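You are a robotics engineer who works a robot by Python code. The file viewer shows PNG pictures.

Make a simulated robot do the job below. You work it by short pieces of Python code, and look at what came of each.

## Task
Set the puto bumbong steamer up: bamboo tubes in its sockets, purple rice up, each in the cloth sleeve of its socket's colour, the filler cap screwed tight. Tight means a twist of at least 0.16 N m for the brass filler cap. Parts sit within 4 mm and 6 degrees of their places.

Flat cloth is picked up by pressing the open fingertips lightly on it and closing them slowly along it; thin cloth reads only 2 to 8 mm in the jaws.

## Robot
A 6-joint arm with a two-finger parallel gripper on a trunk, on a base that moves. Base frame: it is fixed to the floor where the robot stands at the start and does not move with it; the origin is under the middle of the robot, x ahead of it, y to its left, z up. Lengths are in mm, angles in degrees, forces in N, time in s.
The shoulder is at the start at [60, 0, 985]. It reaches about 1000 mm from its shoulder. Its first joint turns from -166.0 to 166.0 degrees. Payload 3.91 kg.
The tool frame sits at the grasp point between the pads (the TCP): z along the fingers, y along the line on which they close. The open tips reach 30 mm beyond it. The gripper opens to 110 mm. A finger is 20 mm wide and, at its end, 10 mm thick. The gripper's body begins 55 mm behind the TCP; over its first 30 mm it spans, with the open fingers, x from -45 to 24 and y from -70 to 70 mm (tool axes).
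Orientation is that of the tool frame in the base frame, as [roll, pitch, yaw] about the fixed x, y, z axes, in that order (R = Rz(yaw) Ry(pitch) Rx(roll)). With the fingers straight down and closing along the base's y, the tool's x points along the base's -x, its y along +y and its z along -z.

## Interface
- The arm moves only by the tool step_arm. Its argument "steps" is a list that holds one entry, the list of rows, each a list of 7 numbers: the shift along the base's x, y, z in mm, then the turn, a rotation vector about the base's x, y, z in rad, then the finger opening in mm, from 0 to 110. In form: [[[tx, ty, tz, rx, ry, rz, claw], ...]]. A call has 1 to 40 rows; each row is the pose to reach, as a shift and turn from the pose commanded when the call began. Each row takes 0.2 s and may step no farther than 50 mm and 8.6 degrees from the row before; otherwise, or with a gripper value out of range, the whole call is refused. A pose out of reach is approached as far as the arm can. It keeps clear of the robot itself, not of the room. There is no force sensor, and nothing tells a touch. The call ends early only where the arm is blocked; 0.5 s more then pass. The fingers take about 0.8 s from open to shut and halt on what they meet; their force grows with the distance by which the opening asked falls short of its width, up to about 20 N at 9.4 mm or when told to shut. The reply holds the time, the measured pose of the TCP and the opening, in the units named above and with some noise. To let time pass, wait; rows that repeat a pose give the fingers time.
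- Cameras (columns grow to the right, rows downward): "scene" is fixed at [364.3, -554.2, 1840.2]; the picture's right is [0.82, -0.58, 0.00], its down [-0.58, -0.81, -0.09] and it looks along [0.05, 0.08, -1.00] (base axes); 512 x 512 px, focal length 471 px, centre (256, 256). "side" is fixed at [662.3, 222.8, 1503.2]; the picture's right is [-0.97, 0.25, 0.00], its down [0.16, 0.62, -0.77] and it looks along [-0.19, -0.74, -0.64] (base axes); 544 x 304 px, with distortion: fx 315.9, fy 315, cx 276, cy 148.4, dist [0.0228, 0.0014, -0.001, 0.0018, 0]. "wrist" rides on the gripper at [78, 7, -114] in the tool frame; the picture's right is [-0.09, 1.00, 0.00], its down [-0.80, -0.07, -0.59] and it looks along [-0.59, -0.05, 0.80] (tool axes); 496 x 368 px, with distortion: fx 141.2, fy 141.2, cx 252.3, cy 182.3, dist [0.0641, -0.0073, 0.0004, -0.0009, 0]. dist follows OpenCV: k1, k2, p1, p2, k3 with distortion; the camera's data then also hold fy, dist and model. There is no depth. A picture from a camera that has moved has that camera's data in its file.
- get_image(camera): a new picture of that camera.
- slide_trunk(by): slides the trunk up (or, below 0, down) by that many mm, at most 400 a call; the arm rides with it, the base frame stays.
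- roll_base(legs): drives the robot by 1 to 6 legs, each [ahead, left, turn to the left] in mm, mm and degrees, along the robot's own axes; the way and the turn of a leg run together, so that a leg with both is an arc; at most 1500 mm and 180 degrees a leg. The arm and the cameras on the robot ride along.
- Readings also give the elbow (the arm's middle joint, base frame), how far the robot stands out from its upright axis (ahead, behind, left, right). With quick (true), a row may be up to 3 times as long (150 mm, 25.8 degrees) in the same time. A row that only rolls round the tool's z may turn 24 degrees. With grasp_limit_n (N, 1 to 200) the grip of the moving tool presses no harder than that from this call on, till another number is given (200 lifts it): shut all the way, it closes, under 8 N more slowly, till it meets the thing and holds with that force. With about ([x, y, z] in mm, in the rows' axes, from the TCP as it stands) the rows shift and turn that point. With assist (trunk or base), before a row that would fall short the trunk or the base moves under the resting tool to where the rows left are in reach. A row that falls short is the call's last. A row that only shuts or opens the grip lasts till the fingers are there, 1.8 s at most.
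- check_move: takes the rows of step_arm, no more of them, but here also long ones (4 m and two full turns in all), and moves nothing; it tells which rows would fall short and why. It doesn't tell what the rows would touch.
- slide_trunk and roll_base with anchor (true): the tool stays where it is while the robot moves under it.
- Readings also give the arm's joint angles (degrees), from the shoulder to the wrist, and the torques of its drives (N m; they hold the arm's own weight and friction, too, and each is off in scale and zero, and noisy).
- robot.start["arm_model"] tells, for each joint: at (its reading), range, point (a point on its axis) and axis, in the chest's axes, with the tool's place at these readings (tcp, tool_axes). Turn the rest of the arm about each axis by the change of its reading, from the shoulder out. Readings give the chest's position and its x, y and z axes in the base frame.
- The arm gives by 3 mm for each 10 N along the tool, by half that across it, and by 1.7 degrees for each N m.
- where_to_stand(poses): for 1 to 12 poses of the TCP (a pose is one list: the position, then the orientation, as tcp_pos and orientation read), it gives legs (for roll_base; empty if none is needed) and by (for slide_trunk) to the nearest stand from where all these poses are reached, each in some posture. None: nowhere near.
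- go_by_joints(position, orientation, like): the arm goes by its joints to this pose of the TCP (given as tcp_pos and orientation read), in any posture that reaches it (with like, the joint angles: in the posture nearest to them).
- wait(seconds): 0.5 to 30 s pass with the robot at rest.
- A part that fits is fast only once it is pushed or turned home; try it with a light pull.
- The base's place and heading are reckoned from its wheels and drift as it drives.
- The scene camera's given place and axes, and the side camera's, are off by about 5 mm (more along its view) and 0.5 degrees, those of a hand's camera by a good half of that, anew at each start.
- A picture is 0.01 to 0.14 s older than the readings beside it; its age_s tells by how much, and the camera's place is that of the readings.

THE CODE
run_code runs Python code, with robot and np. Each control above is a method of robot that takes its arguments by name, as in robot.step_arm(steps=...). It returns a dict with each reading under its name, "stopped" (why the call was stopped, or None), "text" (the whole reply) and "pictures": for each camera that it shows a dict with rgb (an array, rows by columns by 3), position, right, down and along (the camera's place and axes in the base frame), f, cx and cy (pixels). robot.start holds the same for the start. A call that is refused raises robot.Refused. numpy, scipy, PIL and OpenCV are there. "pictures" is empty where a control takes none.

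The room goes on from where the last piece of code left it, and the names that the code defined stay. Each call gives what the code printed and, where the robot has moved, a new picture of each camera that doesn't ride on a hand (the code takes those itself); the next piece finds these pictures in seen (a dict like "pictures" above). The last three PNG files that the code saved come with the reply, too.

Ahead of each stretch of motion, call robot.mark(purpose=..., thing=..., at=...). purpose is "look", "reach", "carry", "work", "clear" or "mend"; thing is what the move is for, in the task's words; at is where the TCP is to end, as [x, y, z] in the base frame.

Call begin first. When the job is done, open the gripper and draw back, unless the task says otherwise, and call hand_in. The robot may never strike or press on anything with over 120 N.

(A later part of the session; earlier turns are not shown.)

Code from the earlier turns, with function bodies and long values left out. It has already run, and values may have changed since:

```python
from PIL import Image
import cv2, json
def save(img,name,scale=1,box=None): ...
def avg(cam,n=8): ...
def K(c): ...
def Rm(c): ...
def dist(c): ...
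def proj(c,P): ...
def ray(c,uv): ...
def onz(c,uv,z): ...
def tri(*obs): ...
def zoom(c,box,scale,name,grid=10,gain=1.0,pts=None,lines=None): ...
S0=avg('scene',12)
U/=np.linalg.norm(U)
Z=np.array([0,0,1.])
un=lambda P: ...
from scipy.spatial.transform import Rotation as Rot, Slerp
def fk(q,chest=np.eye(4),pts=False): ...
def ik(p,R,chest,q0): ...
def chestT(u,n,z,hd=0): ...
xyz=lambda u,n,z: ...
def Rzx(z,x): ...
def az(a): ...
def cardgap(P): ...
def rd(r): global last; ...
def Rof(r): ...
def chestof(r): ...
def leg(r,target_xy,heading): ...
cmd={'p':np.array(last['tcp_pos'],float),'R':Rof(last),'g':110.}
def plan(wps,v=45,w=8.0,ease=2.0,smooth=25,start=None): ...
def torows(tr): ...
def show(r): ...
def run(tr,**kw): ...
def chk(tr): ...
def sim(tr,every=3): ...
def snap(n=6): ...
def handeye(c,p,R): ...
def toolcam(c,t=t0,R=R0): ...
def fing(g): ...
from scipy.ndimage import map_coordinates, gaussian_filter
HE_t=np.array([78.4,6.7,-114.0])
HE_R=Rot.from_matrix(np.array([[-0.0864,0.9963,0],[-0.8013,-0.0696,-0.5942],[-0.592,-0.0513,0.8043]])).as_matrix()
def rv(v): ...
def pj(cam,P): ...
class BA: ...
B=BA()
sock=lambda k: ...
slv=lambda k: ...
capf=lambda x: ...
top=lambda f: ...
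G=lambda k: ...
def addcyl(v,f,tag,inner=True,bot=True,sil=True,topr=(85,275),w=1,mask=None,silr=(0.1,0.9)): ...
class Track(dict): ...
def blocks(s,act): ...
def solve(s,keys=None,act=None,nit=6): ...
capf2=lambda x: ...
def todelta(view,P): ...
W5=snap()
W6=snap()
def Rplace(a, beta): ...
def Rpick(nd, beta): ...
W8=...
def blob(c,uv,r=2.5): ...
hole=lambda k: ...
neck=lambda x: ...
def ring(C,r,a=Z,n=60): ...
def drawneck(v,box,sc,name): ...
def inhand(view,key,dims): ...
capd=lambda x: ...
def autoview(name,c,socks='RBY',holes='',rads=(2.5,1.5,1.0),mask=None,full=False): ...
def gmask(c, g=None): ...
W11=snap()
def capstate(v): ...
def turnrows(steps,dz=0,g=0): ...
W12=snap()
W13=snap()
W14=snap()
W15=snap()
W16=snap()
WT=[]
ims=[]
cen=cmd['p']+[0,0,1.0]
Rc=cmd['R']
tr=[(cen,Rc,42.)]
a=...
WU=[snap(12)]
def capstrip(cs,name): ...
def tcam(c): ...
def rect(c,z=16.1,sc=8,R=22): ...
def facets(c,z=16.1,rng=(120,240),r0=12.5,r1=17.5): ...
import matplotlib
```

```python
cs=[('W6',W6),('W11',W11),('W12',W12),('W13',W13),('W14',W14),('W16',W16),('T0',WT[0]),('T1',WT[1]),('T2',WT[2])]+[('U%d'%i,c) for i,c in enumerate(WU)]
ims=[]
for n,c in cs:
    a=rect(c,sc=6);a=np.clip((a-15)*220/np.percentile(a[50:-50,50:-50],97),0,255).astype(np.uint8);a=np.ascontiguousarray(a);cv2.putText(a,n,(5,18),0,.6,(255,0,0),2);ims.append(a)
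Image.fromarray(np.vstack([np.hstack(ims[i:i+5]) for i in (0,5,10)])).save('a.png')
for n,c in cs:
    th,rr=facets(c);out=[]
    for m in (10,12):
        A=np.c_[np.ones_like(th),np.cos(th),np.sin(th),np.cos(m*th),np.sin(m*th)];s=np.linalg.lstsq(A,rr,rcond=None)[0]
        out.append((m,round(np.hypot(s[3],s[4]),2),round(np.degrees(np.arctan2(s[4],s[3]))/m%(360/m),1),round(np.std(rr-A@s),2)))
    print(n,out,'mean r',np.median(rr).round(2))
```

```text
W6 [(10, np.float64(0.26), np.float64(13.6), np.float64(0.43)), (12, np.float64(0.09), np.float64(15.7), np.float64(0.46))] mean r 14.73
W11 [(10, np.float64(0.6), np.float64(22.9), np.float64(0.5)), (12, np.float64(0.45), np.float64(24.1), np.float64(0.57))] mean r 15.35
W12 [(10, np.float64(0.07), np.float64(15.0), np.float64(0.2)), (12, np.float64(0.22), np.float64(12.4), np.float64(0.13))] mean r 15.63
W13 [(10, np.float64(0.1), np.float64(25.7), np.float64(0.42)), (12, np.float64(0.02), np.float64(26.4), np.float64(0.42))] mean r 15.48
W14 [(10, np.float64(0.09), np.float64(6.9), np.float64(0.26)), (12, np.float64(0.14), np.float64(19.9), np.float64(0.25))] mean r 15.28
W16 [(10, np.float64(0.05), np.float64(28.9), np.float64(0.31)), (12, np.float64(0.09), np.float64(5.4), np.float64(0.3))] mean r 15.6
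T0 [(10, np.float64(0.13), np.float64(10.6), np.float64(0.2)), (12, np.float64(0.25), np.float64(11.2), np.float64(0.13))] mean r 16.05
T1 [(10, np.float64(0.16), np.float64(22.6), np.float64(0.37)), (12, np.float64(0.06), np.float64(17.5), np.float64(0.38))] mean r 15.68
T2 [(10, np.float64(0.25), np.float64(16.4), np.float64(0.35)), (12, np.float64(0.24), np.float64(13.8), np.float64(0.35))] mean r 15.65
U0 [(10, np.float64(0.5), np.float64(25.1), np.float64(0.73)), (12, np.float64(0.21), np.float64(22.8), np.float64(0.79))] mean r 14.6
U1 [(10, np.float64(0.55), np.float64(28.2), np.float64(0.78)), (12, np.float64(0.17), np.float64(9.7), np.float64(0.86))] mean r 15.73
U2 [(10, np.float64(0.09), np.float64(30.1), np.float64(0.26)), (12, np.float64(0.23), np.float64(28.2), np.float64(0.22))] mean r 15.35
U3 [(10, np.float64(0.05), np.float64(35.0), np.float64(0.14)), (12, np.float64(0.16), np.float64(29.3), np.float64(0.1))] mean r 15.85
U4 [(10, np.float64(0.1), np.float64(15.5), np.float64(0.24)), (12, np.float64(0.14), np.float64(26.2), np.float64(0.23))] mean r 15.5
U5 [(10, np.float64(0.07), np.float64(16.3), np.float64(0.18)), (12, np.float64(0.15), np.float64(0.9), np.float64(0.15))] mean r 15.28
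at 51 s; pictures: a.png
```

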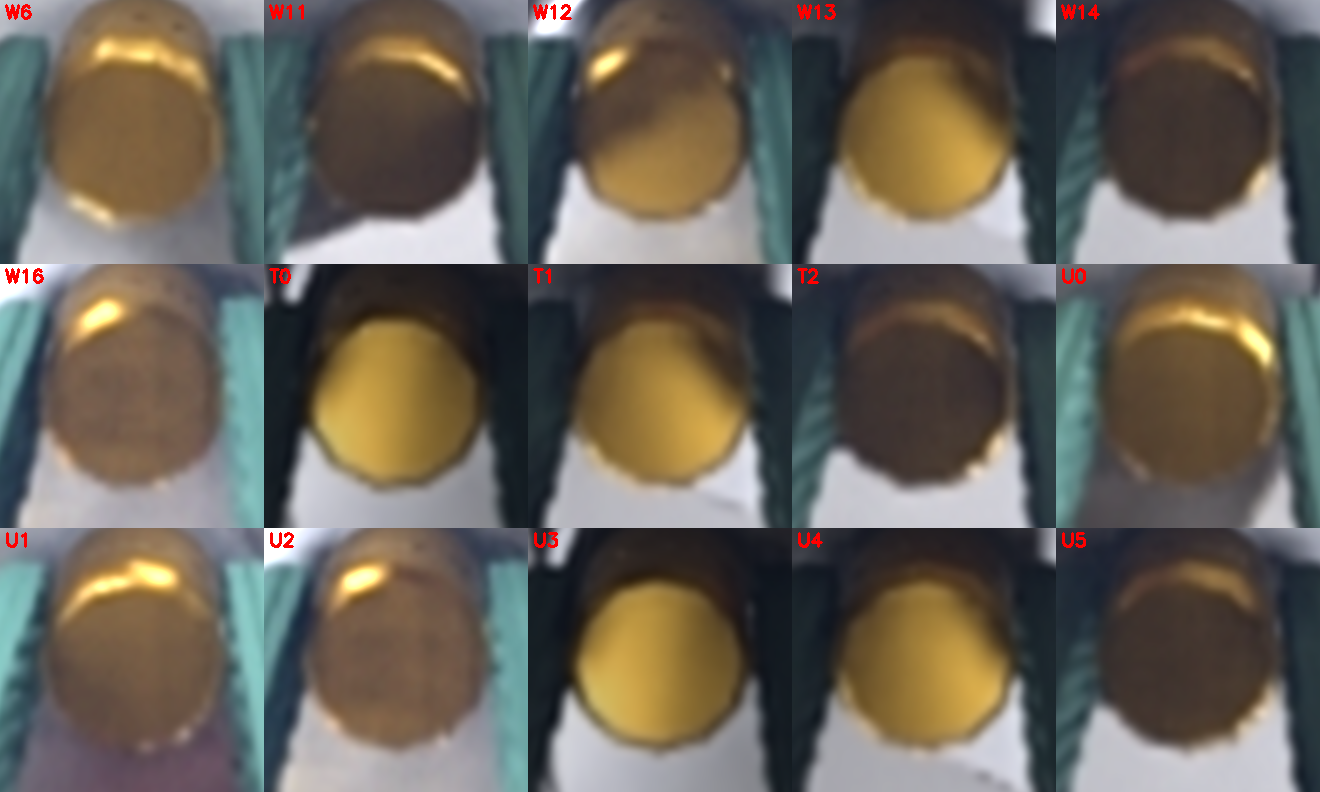

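```python
cen=cmd['p']+[0,0,1.8];Rc=cmd['R'];tr=[(cen,Rc,42.)];a=0
for s in [10,22,24,24,24,24,24,24,24,24,24,22,12,4.5]:
    a-=s*0.995;tr.append((cen,Rc@Rot.from_euler('z',a,degrees=True).as_matrix(),42.))
tr.append((cen,tr[-1][1],0.))
r=run(tr);WV=[snap(12)]
def phase(c):
    th,rr=facets(c);A=np.c_[np.ones_like(th),np.cos(th),np.sin(th),np.cos(12*th),np.sin(12*th)];s=np.linalg.lstsq(A,rr,rcond=None)[0]
    return round(float(np.hypot(s[3],s[4])),2),round(float(np.degrees(np.arctan2(s[4],s[3]))/12%30),1),round(float(np.std(rr-A@s)),2)
print(phase(WV[0]))
for k in range(2):
    r=run(turnrows([8,14,14,11,5],dz=0.4));c=snap(12);WV.append(c);print(phase(c))
    if abs(r['joint torques'][6])>0.15 or r['stopped']: break
capstrip(WV,'a.png')
```

```text
t 55.1 stopped None tcp [ 166.9 -595.8  907.4] un [-216.47  579.63  907.4 ] err [-0.26 -1.86 -0.66] rot err [ 0.22  0.17 -0.06] grip 30.8
  q [24.0, 48.9, 0.0, 98.9, 0.0, 32.3, -124.0] tau [1.03, -28.67, -0.07, -2.04, -0.43, 0.34, -0.04] trunk [-539.0, 1.0]
(0.24, 2.5, 0.74)
t 56.5 stopped None tcp [ 166.9 -595.7  907.2] un [-216.41  579.55  907.2 ] err [-0.26 -1.76 -0.46] rot err [0.35 0.07 0.25] grip 30.8
  q [24.0, 49.0, 0.0, 98.8, 0.1, 32.3, -72.1] tau [-0.7, -27.68, 0.25, -2.9, -0.17, -0.34, 0.02] trunk [-539.0, 1.0]
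(0.24, 14.6, 0.68)
t 57.9 stopped None tcp [ 165.8 -595.2  905.6] un [-217.   578.5  905.6] err [-1.36 -1.26 -1.66] rot err [ 0.2   0.01 -0.05] grip 30.8
  q [24.0, 48.9, 0.0, 98.9, 0.2, 32.1, -19.9] tau [-0.77, -29.06, 0.2, -3.38, -0.26, -0.32, 0.05] trunk [-539.0, 1.0]
(0.13, 13.3, 0.51)
at 58 s; pictures: scene, side, a.png
```

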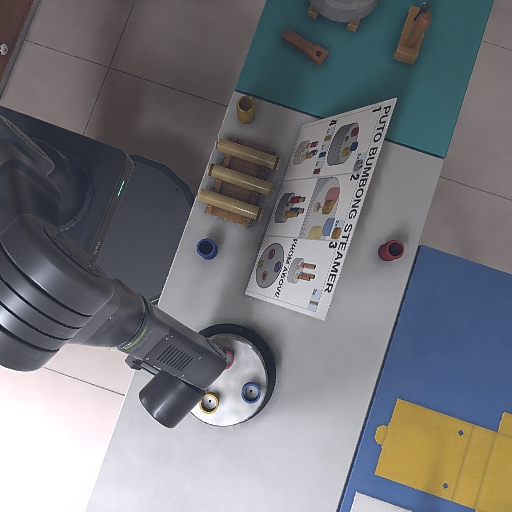

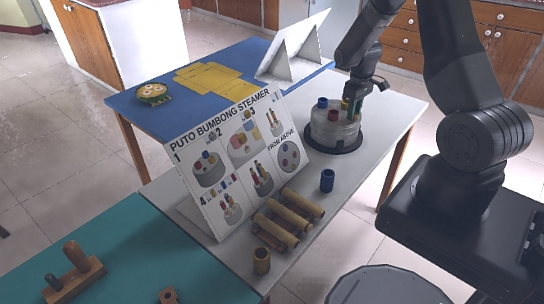

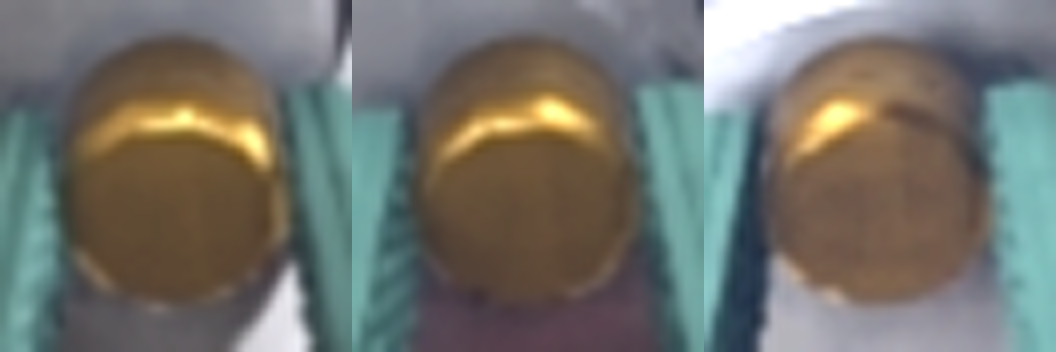

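```python
for k in range(3):
    r=run(turnrows([8,15,15,15,8.5],dz=0.4));c=snap(12);WV.append(c);print(phase(c))
    if abs(r['joint torques'][6])>0.15 or r['stopped']: break
capstrip(WV,'a.png')
for i,c in enumerate(WV): autoview('WV%d'%i,c);capstate('WV%d'%i)
```

```text
t 59.2 stopped None tcp [ 166.  -595.2  905.3] un [-216.84  578.62  905.3 ] err [-1.16 -1.26 -1.56] rot err [ 0.13 -0.12  0.15] grip 30.8
  q [24.1, 49.0, 0.0, 99.0, 0.3, 31.9, 41.2] tau [0.53, -27.63, 0.08, -1.74, -0.27, 0.01, 0.01] trunk [-539.0, 1.0]
(0.18, 13.9, 0.1)
t 60.6 stopped None tcp [ 166.1 -595.3  905.1] un [-216.82  578.76  905.1 ] err [-1.06 -1.36 -1.36] rot err [-0.15  0.02  0.34] grip 30.9
  q [24.0, 48.9, 0.0, 99.2, 0.1, 31.6, 102.8] tau [1.43, -28.28, 0.25, -2.18, -0.27, 0.32, 0.31] trunk [-539.0, 1.0]
(0.02, 24.2, 0.36)
WV0 tool [ 171.49 -597.45  906.52] cmd z 908.06 dz -1.54 neck in tool [ 0.36  0.3  24.6 ] cap in hand [ 0.74  0.08 16.37] cap rim over lid 1.69
WV1 tool [ 171.51 -597.54  906.41] cmd z 907.66 dz -1.25 neck in tool [ 0.51 -0.05 24.49] cap in hand [ 0.72  0.11 16.69] cap rim over lid 1.27
Traceback (most recent call last):
  File "code42", line 6, in <module>
    for i,c in enumerate(WV): autoview('WV%d'%i,c);capstate('WV%d'%i)
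                              ~~~~~~~~^^^^^^^^^^^^
  File "code29", line 10, in autoview
    B.detect(rad,only=lambda it:it['view']==name);B.solve(['v_'+name])
                                                  ~~~~~~~^^^^^^^^^^^^^
  File "code18", line 33, in solve
    v=np.concatenate([s.x[k] for k in keys]);x,cams,rs,r,c=ev(v)
                                                           ~~^^^
  File "code18", line 32, in ev
    x=mk(v);cams={k:s.cam(k,x) for k in cdep};rs=[f(x,cams.get(w)) for w,f in bl];r=np.concatenate(rs);return x,cams,rs,r,.5*(r@r+(((v-v0)/sg)**2).sum())
                                                                                    ~~~~~~~~~~~~~~^^^^
ValueError: need at least one array to concatenate
at 61 s; pictures: scene, side, a.png
```

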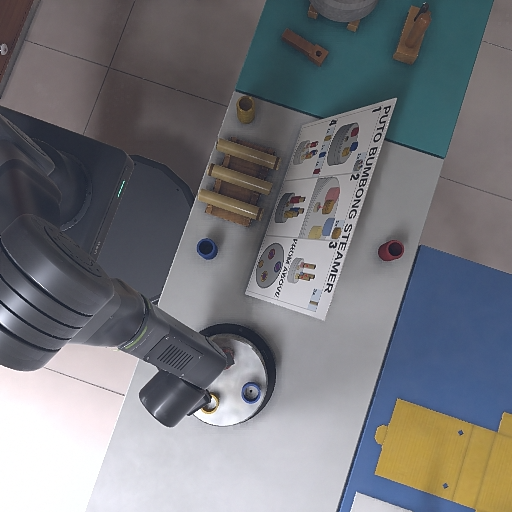

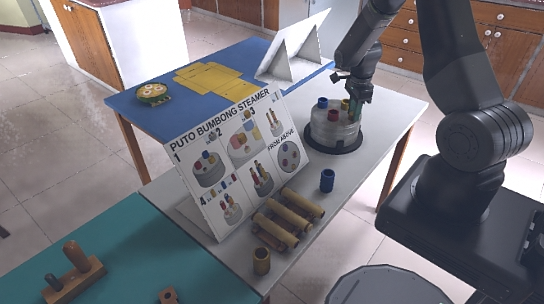

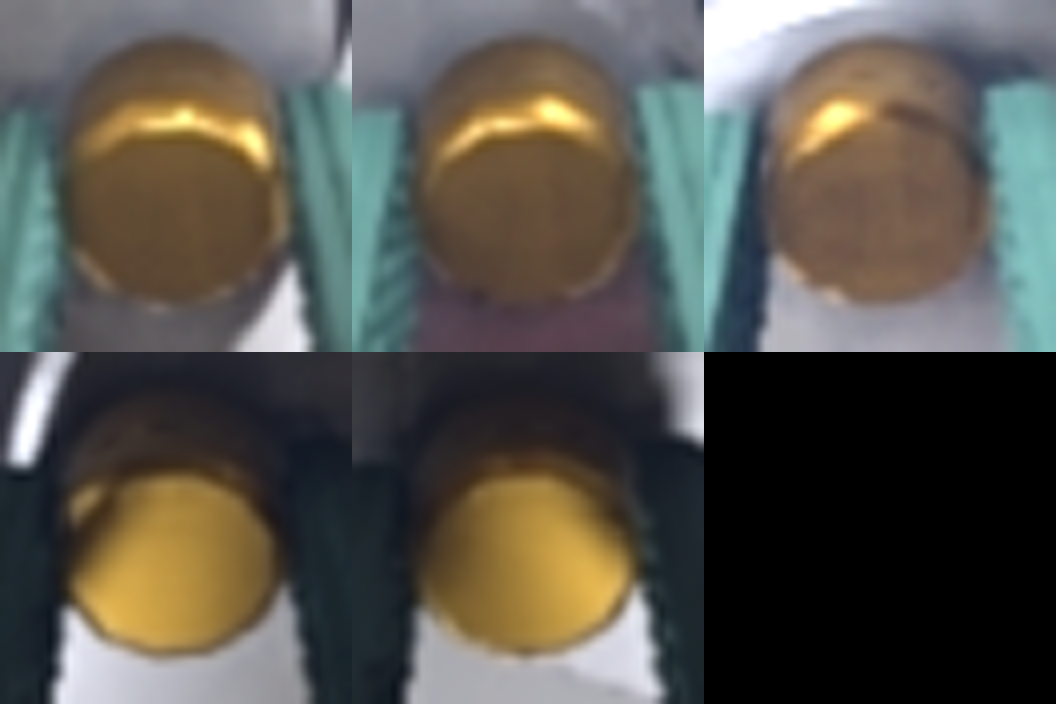

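```python
r=run(turnrows([3,2]));c=snap(12);WV.append(c);print(phase(c))
S5=avg('scene',8)
d=np.abs(S5['rgb'].astype(float)/S5['rgb'][440:500,230:330].mean()-S0['rgb'].astype(float)/S0['rgb'][440:500,230:330].mean()).sum(-1)
Image.fromarray(np.clip(d[310:440,165:295]*300,0,255).astype(np.uint8)).resize((780,780)).save('a.png')
```

```text
t 61.2 stopped None tcp [ 167.3 -595.1  905.7] un [-215.73  579.3   905.7 ] err [ 0.14 -1.16 -0.76] rot err [-0.06  0.03  0.64] grip 30.9
  q [24.0, 48.9, 0.0, 99.2, 0.1, 31.6, 107.4] tau [1.36, -28.34, -0.07, -1.8, -0.22, 0.25, 0.32] trunk [-539.0, 1.0]
(0.08, 1.8, 0.4)
at 61 s; pictures: scene, side, a.png
```

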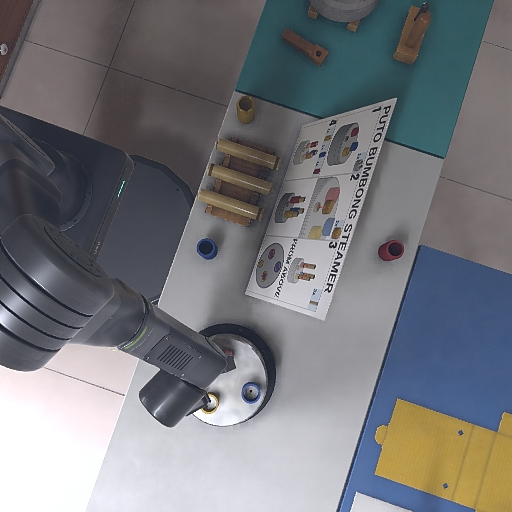

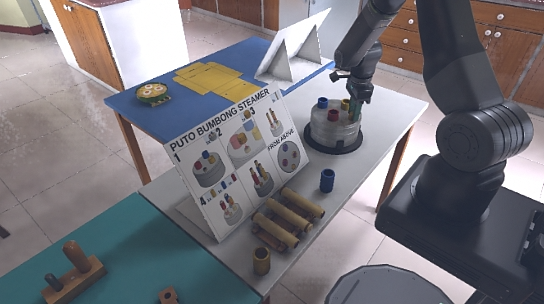

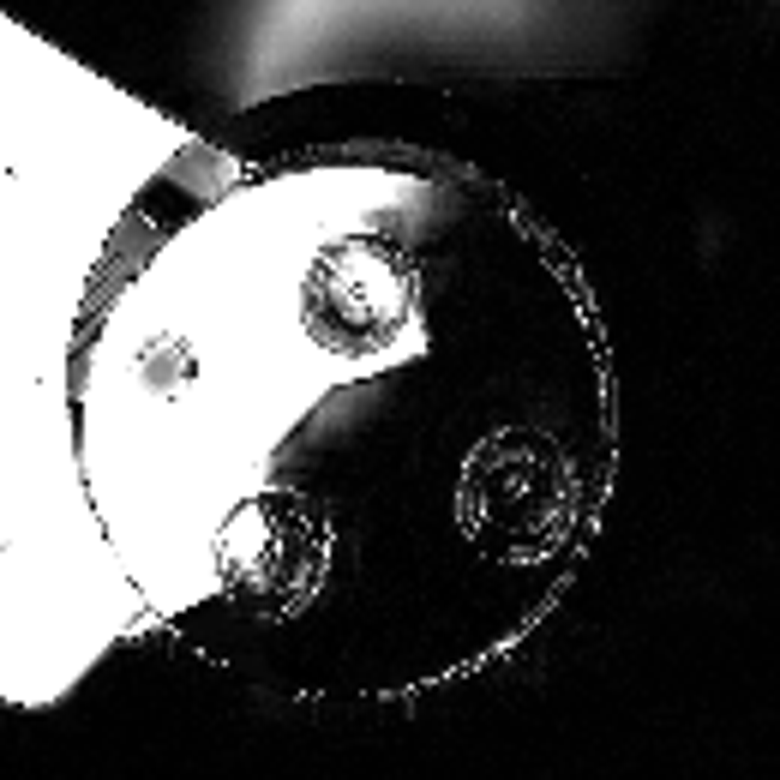

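```python
B.items=[i for i in B.items if i['tag']!='capH']
B.par('tz',783,5);B.par('tube',[13,148],[2,5])
SG={1:-1,2:1,3:-1}   # rice end along +N or -N
for k,u in zip((1,2,3),(274,212,150)):B.par('t%d'%k,[u,538,0,0,0],[10,10,2,.3,.2])
def tubef(k,flip=False):
    def f(x):
        t=x['t%d'%k];a=SG[k]*(np.cos(np.radians(t[4]))*az(t[2])+np.sin(np.radians(t[4]))*Z);c=xyz(t[0],t[1],x['tz'][0]+t[3]);r,L=x['tube']
        if flip:a=-a
        return c+a*L/2,a,r,r-3,L
    return f
for v in ['S0','D0','W0','W1','W2']:
    for k in (1,2,3):
        m=gmask(B.views[v]['c'],110) if v[0]=='W' else None
        for s in('s+','s-'):B.add(v,tubef(k),s,.04,.9,tag='t%d'%k,mask=m)
for v,k,fl,uv in [('S0',1,0,(217.3,143.5)),('S0',2,1,(207.5,168.5)),('S0',3,0,(199.3,194.5)),('S0',1,1,(278.5,164)),('S0',2,0,(270.3,189)),('S0',3,1,(261.7,214.7)),('D0',1,0,(296,244)),('D0',2,1,(309.7,227.5)),('D0',3,0,(322.3,214))]:
    B.pt(v,top(tubef(k,fl)),uv,.8,'tend')
tk=['tz','tube','t1','t2','t3']
B.solve(tk)
for rad in (2,1.3,1.0):
    B.detect(rad,only=lambda it:it['tag'] in tk);print(B.solve(tk))
B.rep(tk)
B.draw('S0',(190,130,290,230),9,'a.png');B.draw('D0',(240,175,335,260),10,'b.png',gain=1.5);B.draw('W2',(275,15,365,105),10,'c.png')
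```

```text
43.9
35.9
32.1
tz [788.15] +- [0.31]
tube [ 14.36 149.  ] +- [0.08 1.32]
t1 [273.65 537.67  -0.05  -0.01   0.02] +- [0.16 1.12 0.24 0.27 0.19]
t2 [211.6  537.49  -0.14   0.     0.01] +- [0.15 1.2  0.23 0.27 0.19]
t3 [149.45 537.99  -0.16   0.02  -0.01] +- [0.14 1.14 0.22 0.27 0.19]
at 61 s; pictures: a.png, b.png, c.png
```

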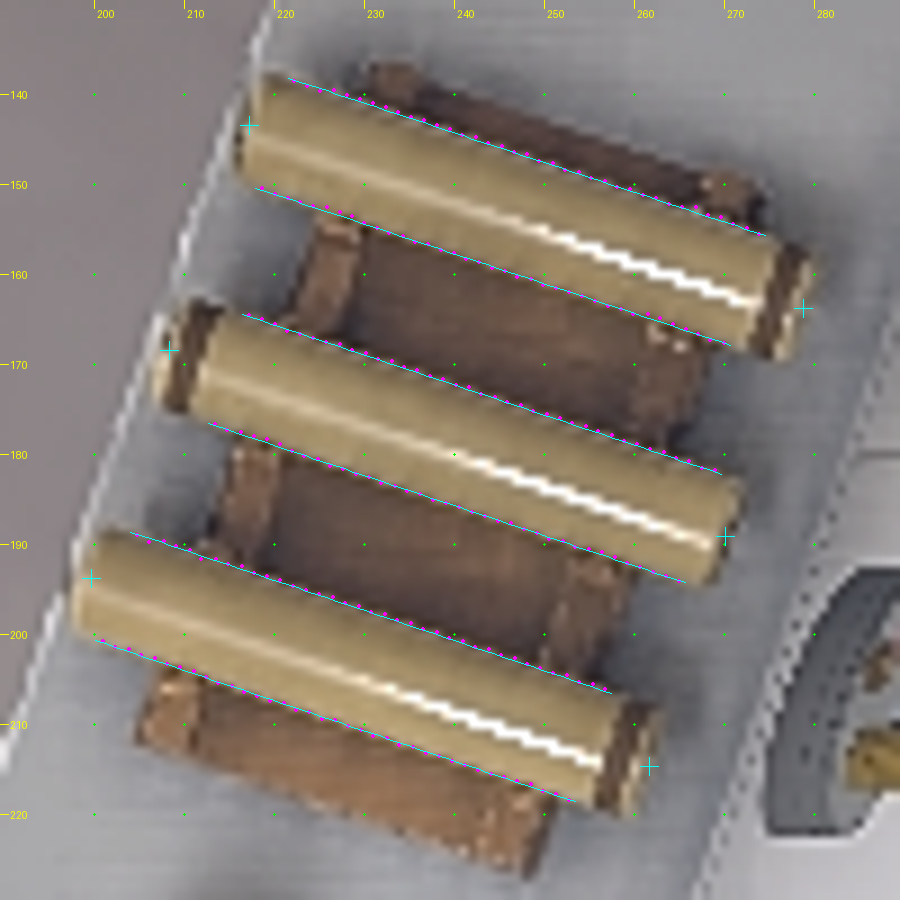

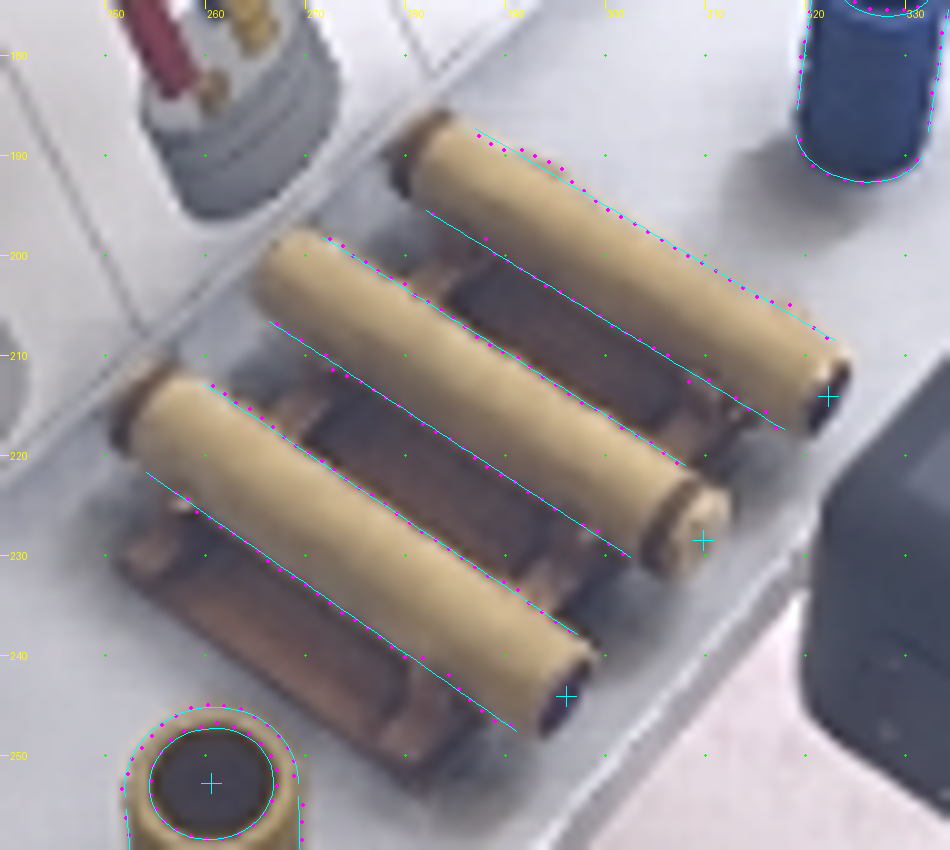

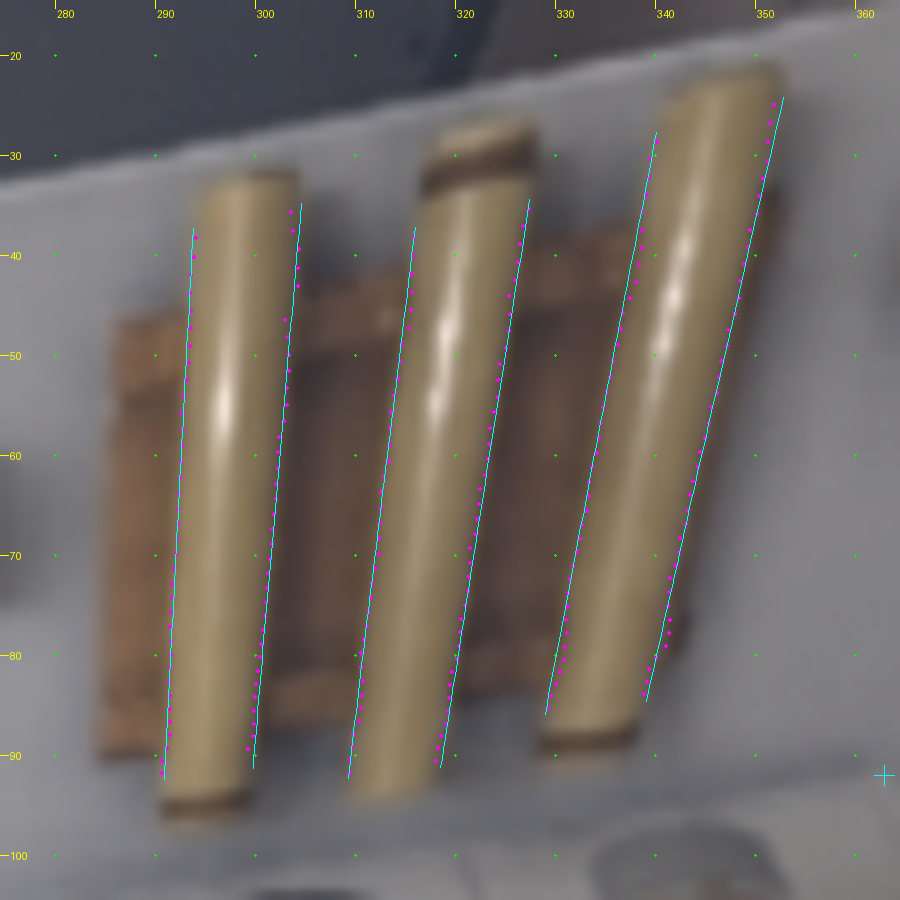

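```python
offp=np.array([-.6,-.9,-1.4]);offr=np.array([.12,.08,-.05])
def tocmd(p,R):
    Ro,t=B.odo('B');return Ro.T@(np.array(p)-t)-offp,rv(offr).T@Ro.T@R
BETA=20;GZ=18.;GOFF=5.
def grasp_pose(k,lean=0):
    C,a,r,ri,L=tubef(k)(B.x);a=a*[1,1,0];a/=np.linalg.norm(a);C,a0=tubef(k)(B.x)[:2];gp=C-a0*(L/2-GOFF)
    R=Rot.from_rotvec(a*np.radians(lean)).as_matrix()@Rpick(-a,BETA);return gp-GZ*R[:,2],R
gp,gR=grasp_pose(2);print(un(gp))
pA,RA=tocmd(gp-75*U+95*Z,gR)
p0=cmd['p'].copy();R0_=cmd['R'].copy()
rise=[(p0,R0_,44.)]+plan([(p0+[0,0,45],R0_,44),(tocmd(xyz(-130,565,975),gR)[0],Rot.from_rotvec(Z*np.radians(30)).as_matrix()@R0_,44),(pA,RA,44)],smooth=25,start=(p0,R0_,44.))
sim(rise,2);chk(rise)
```

```text
[211.57 548.65 805.07]
0 [-215.  578.  906.] q [ 24.  49.   0.  99.   0.  32. 108.] e 0.0 card 289 wrist [-215.  578. 1111.]
2 [-207.  577.  948.] q [ 23.  43.   0. 100.   0.  37. 106.] e 0.0 card 301 wrist [-207.  576. 1153.]
4 [-164.  567.  967.] q [ 18.  39.   0. 105.   0.  36.  95.] e 0.0 card 293 wrist [-164.  567. 1172.]
6 [-121.  560.  973.] q [ 13.  36.   0. 108.   1.  36.  84.] e 0.0 card 284 wrist [-124.  562. 1178.]
8 [-81. 558. 963.] q [  8.  37.   0. 109.   4.  37.  72.] e 0.0 card 264 wrist [ -92.  569. 1167.]
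10 [-42. 556. 952.] q [  3.  39.   0. 109.   6.  38.  60.] e 0.0 card 244 wrist [ -58.  577. 1155.]
12 [ -3. 554. 941.] q [ -3.  41.   0. 109.   8.  40.  49.] e 0.0 card 228 wrist [ -20.  587. 1142.]
14 [ 37. 551. 930.] q [ -9.  43.   0. 108.   9.  42.  39.] e 0.0 card 213 wrist [  20.  597. 1129.]
16 [ 76. 549. 918.] q [-15.  46.   0. 106.  10.  44.  29.] e 0.0 card 199 wrist [  64.  605. 1115.]
18 [116. 547. 907.] q [-22.  48.   0. 104.  10.  46.  19.] e 0.0 card 186 wrist [ 111.  613. 1102.]
20 [136. 546. 902.] q [-25.  50.   0. 102.  10.  47.  15.] e 0.0 card 181 wrist [ 135.  615. 1095.]
max joint step 6.342495478100346
21 rows: every row is in reach
at 61 s; pictures: scene, side
```

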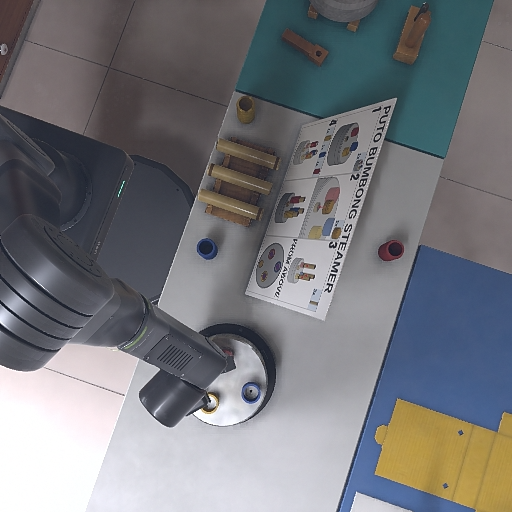

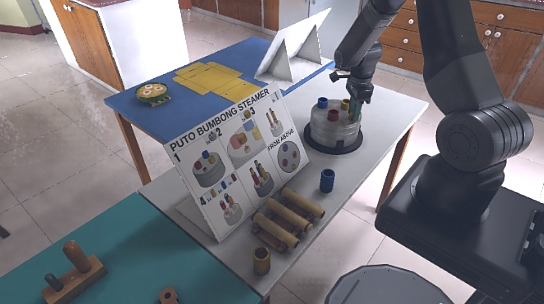

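```python
robot.mark(purpose='clear',thing='filler cap',at=[float(a) for a in p0+[0,0,50]])
R1_=Rot.from_rotvec(Z*np.radians(6)).as_matrix()@R0_
r=run([(p0,R0_,44.),(p0+[0,0,14],R0_,44.),(p0+[0,0,38],Rot.from_rotvec(Z*np.radians(2)).as_matrix()@R0_,44.),(p0+[0,0,50],R1_,44.)])
W20=snap();W20['g']=44
robot.mark(purpose='reach',thing='bamboo tube (middle)',at=[float(a) for a in tocmd(gp,gR)[0]])
r=run(plan([(tocmd(xyz(-110,562,975),gR)[0],Rot.from_rotvec(Z*np.radians(45)).as_matrix()@R0_,44),(pA,RA,44)],smooth=40))
W21=snap();W21['g']=44;S21=avg('scene',10);D21=avg('side',10)
def tubeview(name,c,ks,rads=(3,1.5,1.0),extra=None):
    B.view(name,c,'wrist','B');m=gmask(c)
    for k in ks:
        for s in('s+','s-'):B.add(name,tubef(k),s,.03,.45,tag='t%d'%k,mask=m);B.add(name,tubef(k),s,.45,.9,tag='t%d'%k,mask=m)
    B.detect(rads[0],only=lambda it:it['view']==name)
tubeview('W21',W21,(1,2,3))
B.draw('W21',(100,20,400,210),4,'a.png')
zoom(W20,(130,20,400,200),4,'b.png',grid=20)
```

```text
t 62.9 stopped None tcp [ 169.  -594.8  958. ] un [-214.18  580.06  958.  ] err [ 1.84 -0.86  1.54] rot err [0.14 0.02 0.05] grip 44.4
  q [23.9, 42.5, 0.0, 98.7, 0.2, 38.8, 102.0] tau [0.5, -26.32, 0.01, -3.14, -0.39, 0.09, -0.03] trunk [-539.0, 1.0]
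t 67.1 stopped None tcp [ 431.5 -359.3  900.5] un [136.69 544.61 900.5 ] err [ 0.16  1.78 -1.33] rot err [ 0.25 -0.06  0.04] grip 44.4
  q [-24.5, 49.7, 0.0, 102.2, 10.8, 46.9, 14.3] tau [-0.71, -27.3, 0.18, -1.77, -0.33, 0.43, 0.03] trunk [-539.0, 1.0]
at 67 s; pictures: scene, side, a.png, b.png
```

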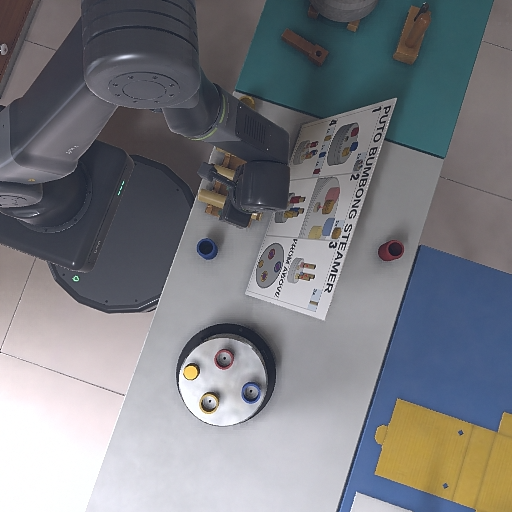

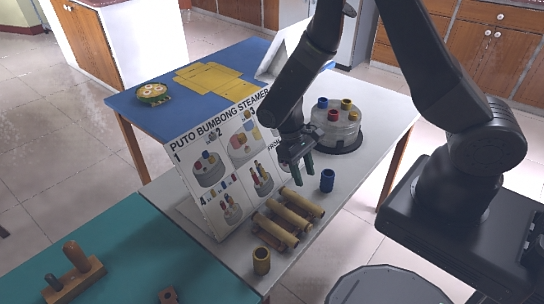

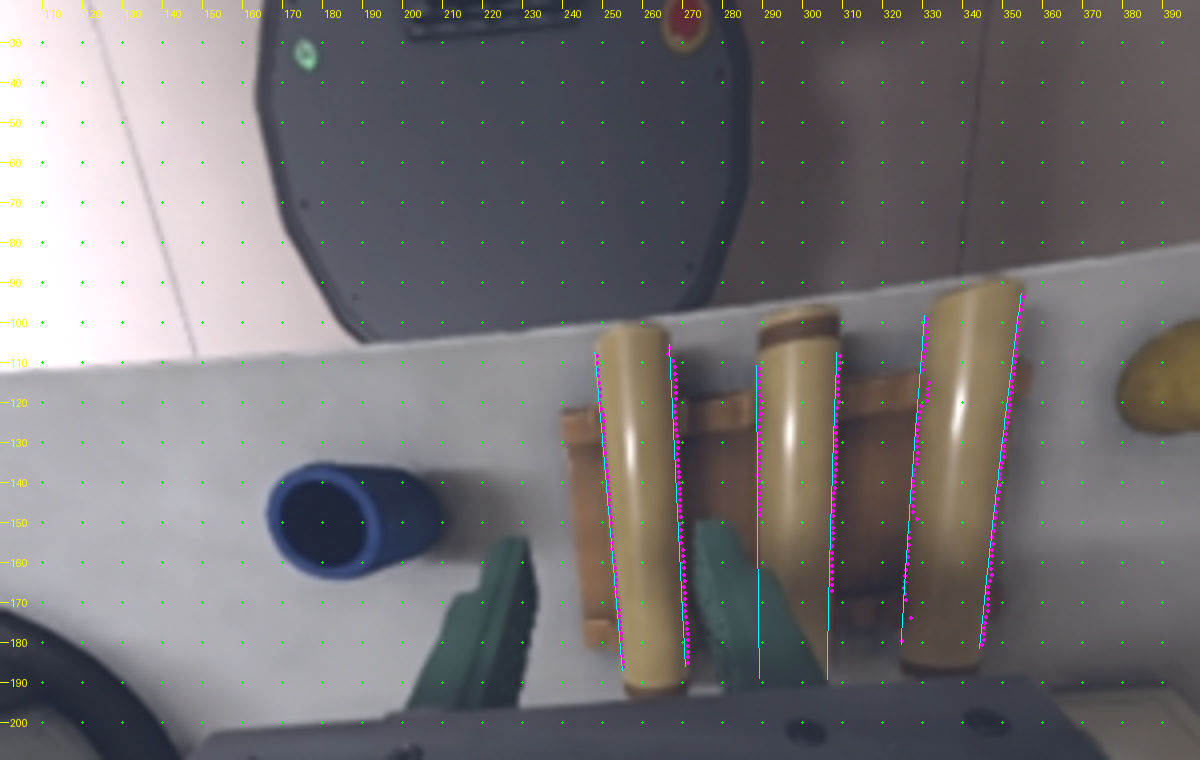

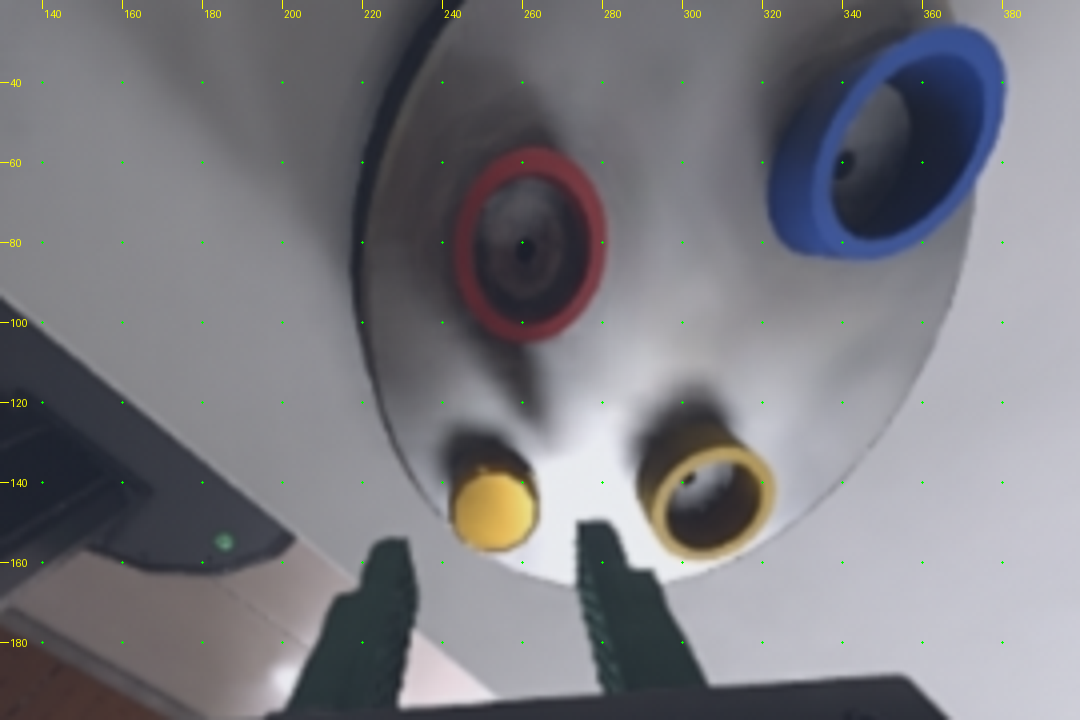

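```python
for uv in [(224.3,357.6),(250.7,390.6),(209.6,400.5)]:print(blob(S21,uv)-blob(S0,uv))
# drop the dim, poorly lit cap views from the joint fit
drop=['W15','W16','WT0','WT1','WT2']+['WU%d'%i for i in range(6)]+['WV%d'%i for i in range(3)]
B.items=[i for i in B.items if i['view'] not in drop]
for v in drop: B.x.pop('v_'+v,None)
B.par('shift',[0,0,0],[1,1,.5])
sock_old=sock
def sxy(k,x):
    c=(x['sR']+x['sB']+x['sY'])/3;a=np.radians(x['shift'][2]);return c+np.array([[np.cos(a),-np.sin(a)],[np.sin(a),np.cos(a)]])@(x['s'+k]-c)+x['shift'][:2]
# keep the old views bound to the old place
sock=lambda k:(lambda x:(np.r_[sxy(k,x),x['sock'][0]],Z,x['sock'][1],x['sock'][2],x['sock'][3]))
hole=lambda k:(lambda x:np.r_[sxy(k,x),x['zh']])
B.view('S21',S21,'scene')
for k,uv in zip('RBY',[(224.3,357.6),(250.7,390.6),(209.6,400.5)]):
    B.pt('S21',hole(k),blob(S21,uv),.25,'h'+k);addcyl('S21',sock(k),'s'+k,sil=False)
B.detect(1.2,only=lambda it:it['view']=='S21')
autoview('W20',W20)
addcyl('W21',slv('B'),'lB');addcyl('W21',slv('Y'),'lY')
for k,fl in ((1,0),(2,1),(3,0)):B.add('W21',tubef(k,fl),'top',-70,70,tag='t%d'%k)
for rad in (2.5,1.3,1.0):
    B.detect(rad,only=lambda it:it['view'] in('W21','W20'));print(B.solve())
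B.rep(['he','odoB','zt','slv','shift','tz','tube','t1','t2','t3','v_W20','v_W21'])
B.draw('W21',(235,80,370,200),8,'a.png')
```

```text
[-0.22  0.02]
[-0.27 -0.17]
[-0.27 -0.02]
394.9
376.9
372.5
he [-2.9  -0.48 -1.31  0.05 -0.01  0.34] +- [0.33 0.24 0.73 0.06 0.07 0.08]
odoB [ 0.74 -2.73 -0.35  0.39  0.02  0.01] +- [1.27 1.17 0.35 0.12 0.03 0.04]
zt [761.02] +- [1.]
slv [67.35 20.5  14.76] +- [0.36 0.07 0.1 ]
shift [-0.3   0.35  0.04] +- [0.17 0.17 0.11]
tz [788.15] +- [1.]
tube [ 14.44 150.47] +- [0.06 1.16]
t1 [273.52 539.05   0.01  -0.09   0.05] +- [0.82 1.01 0.2  0.26 0.18]
t2 [211.53 536.6   -0.1    0.02   0.01] +- [0.81 0.98 0.21 0.26 0.19]
t3 [149.39 536.54  -0.06   0.09  -0.02] +- [0.81 0.99 0.19 0.27 0.19]
v_W20 [-0.78  0.2  -0.08  0.02  0.05 -0.05] +- [0.33 0.32 0.34 0.11 0.1  0.1 ]
v_W21 [-0.28 -0.43 -0.16 -0.01 -0.01  0.04] +- [0.47 0.46 0.44 0.1  0.1  0.08]
at 67 s; pictures: a.png
```

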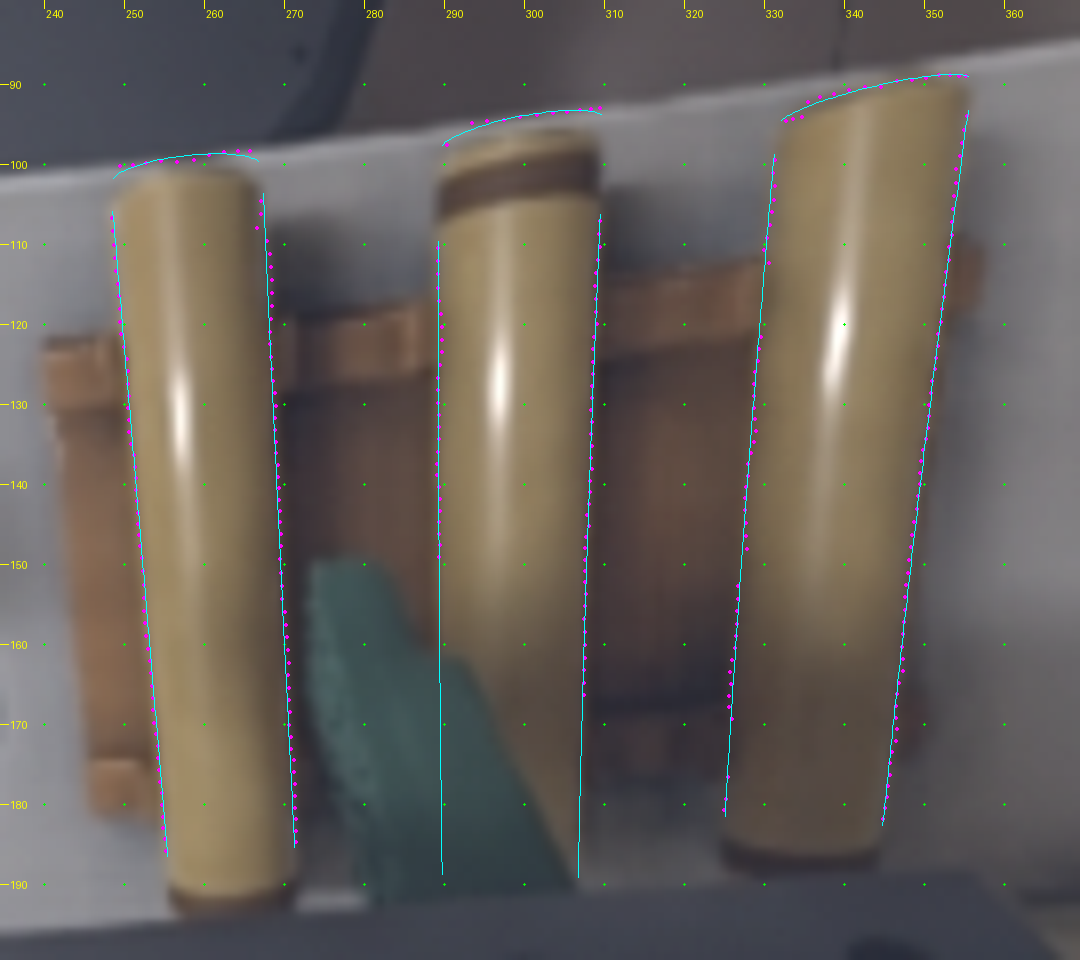

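```python
B.items=[i for i in B.items if not(i['view']=='W21' and i['kind']=='top' and i['tag'] in tk)]
print(B.solve());B.rep(['tz','tube','t2'])
def viewoff(view):
    """command minus true pose at a view taken at rest"""
    p,R=B.tool(view);Ro,t=B.odo('B');c=B.views[view]['c']
    return Ro.T@(p-t)-c['cmdp'],np.degrees(Rot.from_matrix(Ro.T@R@c['cmdR'].T).as_rotvec())
for v in ['W9','W10','W20','W21']:print(v,*viewoff(v))
offp,offr=viewoff('W21')
gp,gR=grasp_pose(2);pG,RG=tocmd(gp,gR)
tr=plan([(pG+[0,0,52],RG,44),(pG,RG,44)],v=30,smooth=18)
for p,R,g in tr:print(un(p-pG).round(0),end=' ')
r=run(tr);W22=snap(10);W22['g']=44
tubeview('W22',W22,(1,2,3))
B.draw('W22',(150,10,360,200),5,'a.png')
```

```text
361.9
tz [788.09] +- [1.]
tube [ 14.44 149.08] +- [0.06 1.33]
t2 [211.52 537.74  -0.08   0.02   0.01] +- [0.81 1.43 0.21 0.26 0.19]
W9 [ 0.   -0.36 -1.61] [ 0.04  0.13 -0.24]
W10 [-0.6  -0.98 -1.29] [ 0.21  0.14 -0.24]
W20 [ 0.1  -1.16  1.16] [ 0.16  0.11 -0.  ]
W21 [ 0.07  0.68 -2.01] [ 0.18 -0.09 -0.04]
[-68.  -1.  91.] [-51.  -1.  81.] [-28.  -1.  68.] [-6. -0. 52.] [-0. -0. 27.] [-0. -0.  7.] [0. 0. 0.] t 69.5 stopped None tcp [ 490.8 -318.8  807.1] un [208.46 546.87 807.1 ] err [-1.22 -0.02 -0.46] rot err [ 0.23  0.05 -0.07] grip 44.4
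  q [-33.0, 63.7, 0.0, 94.2, 15.9, 40.6, 17.7] tau [0.14, -31.69, 0.24, -0.57, -0.18, 0.39, -0.07] trunk [-539.0, 1.0]
at 70 s; pictures: scene, side, a.png
```

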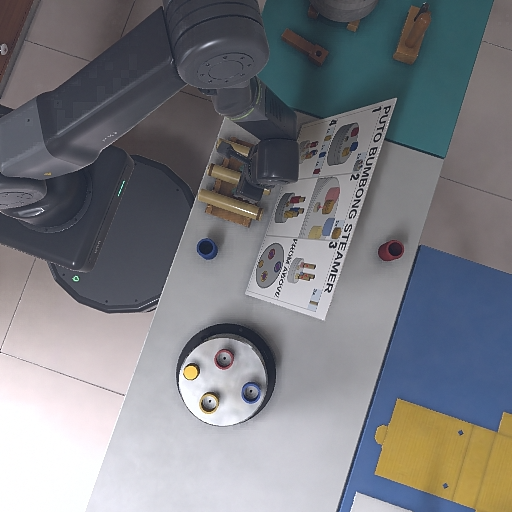

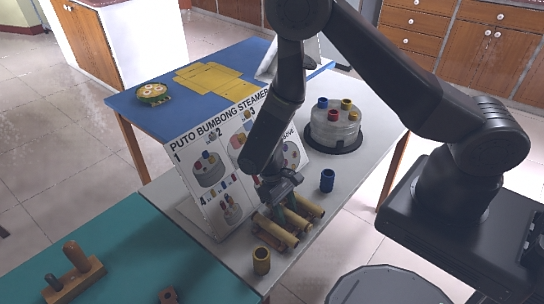

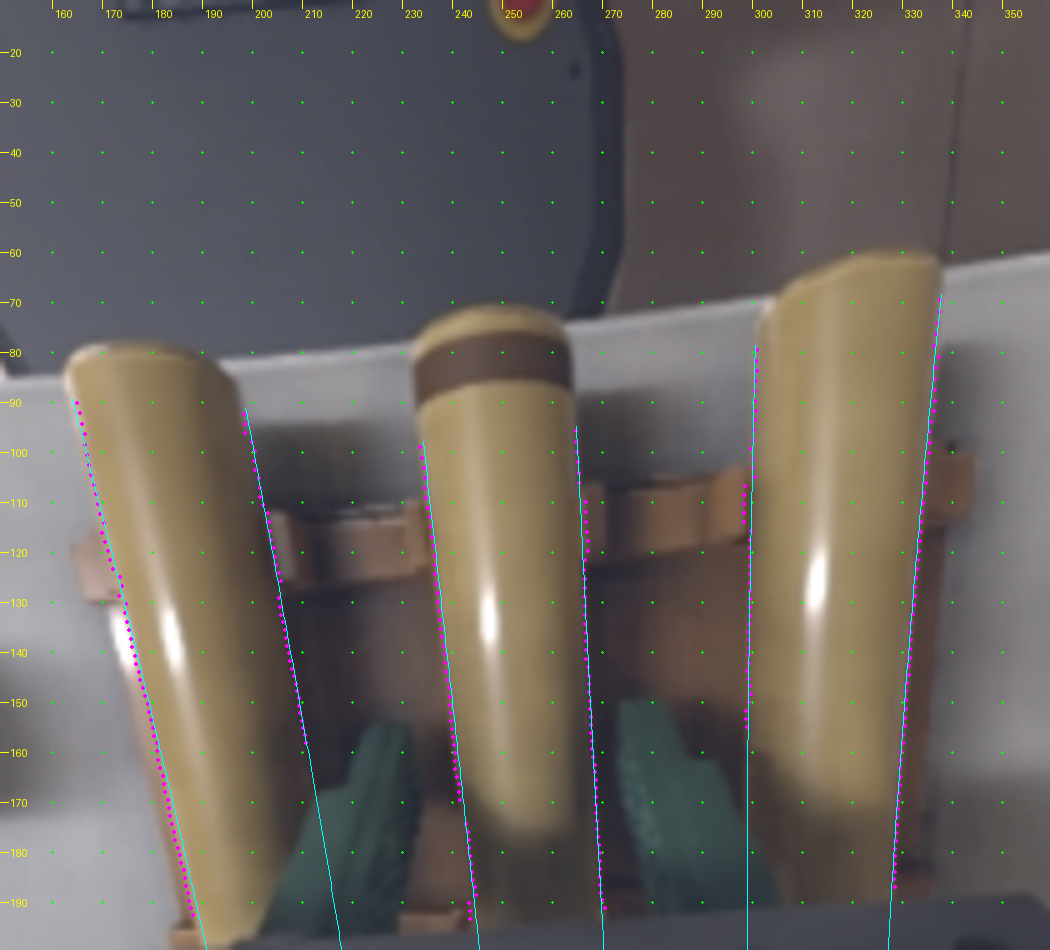

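```python
for k,fl in ((1,0),(2,1),(3,0)):B.add('W22',tubef(k,fl),'top',-50,50,tag='t%d'%k)
for rad in (2.5,1.3,1.0):
    B.detect(rad,only=lambda it:it['view']=='W22');print(B.solve())
B.rep(['he','tz','tube','t1','t2','t3','v_W21','v_W22'])
def tube_in_tool(view,k,x=None):
    x=x or B.x;p,R=B.tool(view,x);C,a,r,ri,L=tubef(k)(x);n=R.T@(C-a*L-p);a=R.T@a
    return np.r_[n,np.degrees(np.arctan2(-a[2],-a[0])),np.degrees(np.arcsin(a[1]))]   # node end, tilt about y, skew
def withsd(f):
    keys=list(B.x);f0=np.array(f(B.x));J=[]
    for k in keys:
        for j in range(len(B.x[k])):
            y=dict(B.x);y[k]=y[k].copy();y[k][j]+=1e-3;J.append((np.array(f(y))-f0)/1e-3)
    J=np.array(J).T;return f0,np.sqrt(np.diag(J@B.cov@J.T))
print(*withsd(lambda x:tube_in_tool('W22',2,x)))
def perp(x):
    v=tube_in_tool('W22',2,x);b=np.radians(v[3]);return [v[2]*np.cos(b)-v[0]*np.sin(b),v[2]-v[0]*np.tan(b)]
print(*withsd(perp))
B.draw('W22',(215,60,290,135),13,'a.png')
```

```text
392.0
389.1
385.7
he [-2.97 -0.48 -1.27  0.05 -0.    0.35] +- [0.33 0.24 0.73 0.06 0.07 0.08]
tz [788.44] +- [0.94]
tube [ 14.49 148.64] +- [0.04 1.19]
t1 [273.42 538.03  -0.06  -0.08   0.06] +- [0.82 1.02 0.19 0.25 0.18]
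t2 [211.55 538.09   0.09  -0.04  -0.02] +- [0.8  1.   0.18 0.25 0.19]
t3 [149.37 537.92  -0.22   0.14   0.11] +- [0.8  1.01 0.18 0.25 0.18]
v_W21 [-0.26 -0.58  0.12 -0.01 -0.01  0.01] +- [0.4  0.41 0.39 0.1  0.1  0.07]
v_W22 [-0.03  0.18 -0.47  0.04  0.    0.04] +- [0.44 0.47 0.4  0.11 0.11 0.1 ]
[73.1   1.71 45.97 20.12  0.12] [0.28 0.24 0.87 0.22 0.15]
[18.02 19.19] [0.83 0.88]
at 70 s; pictures: a.png
```

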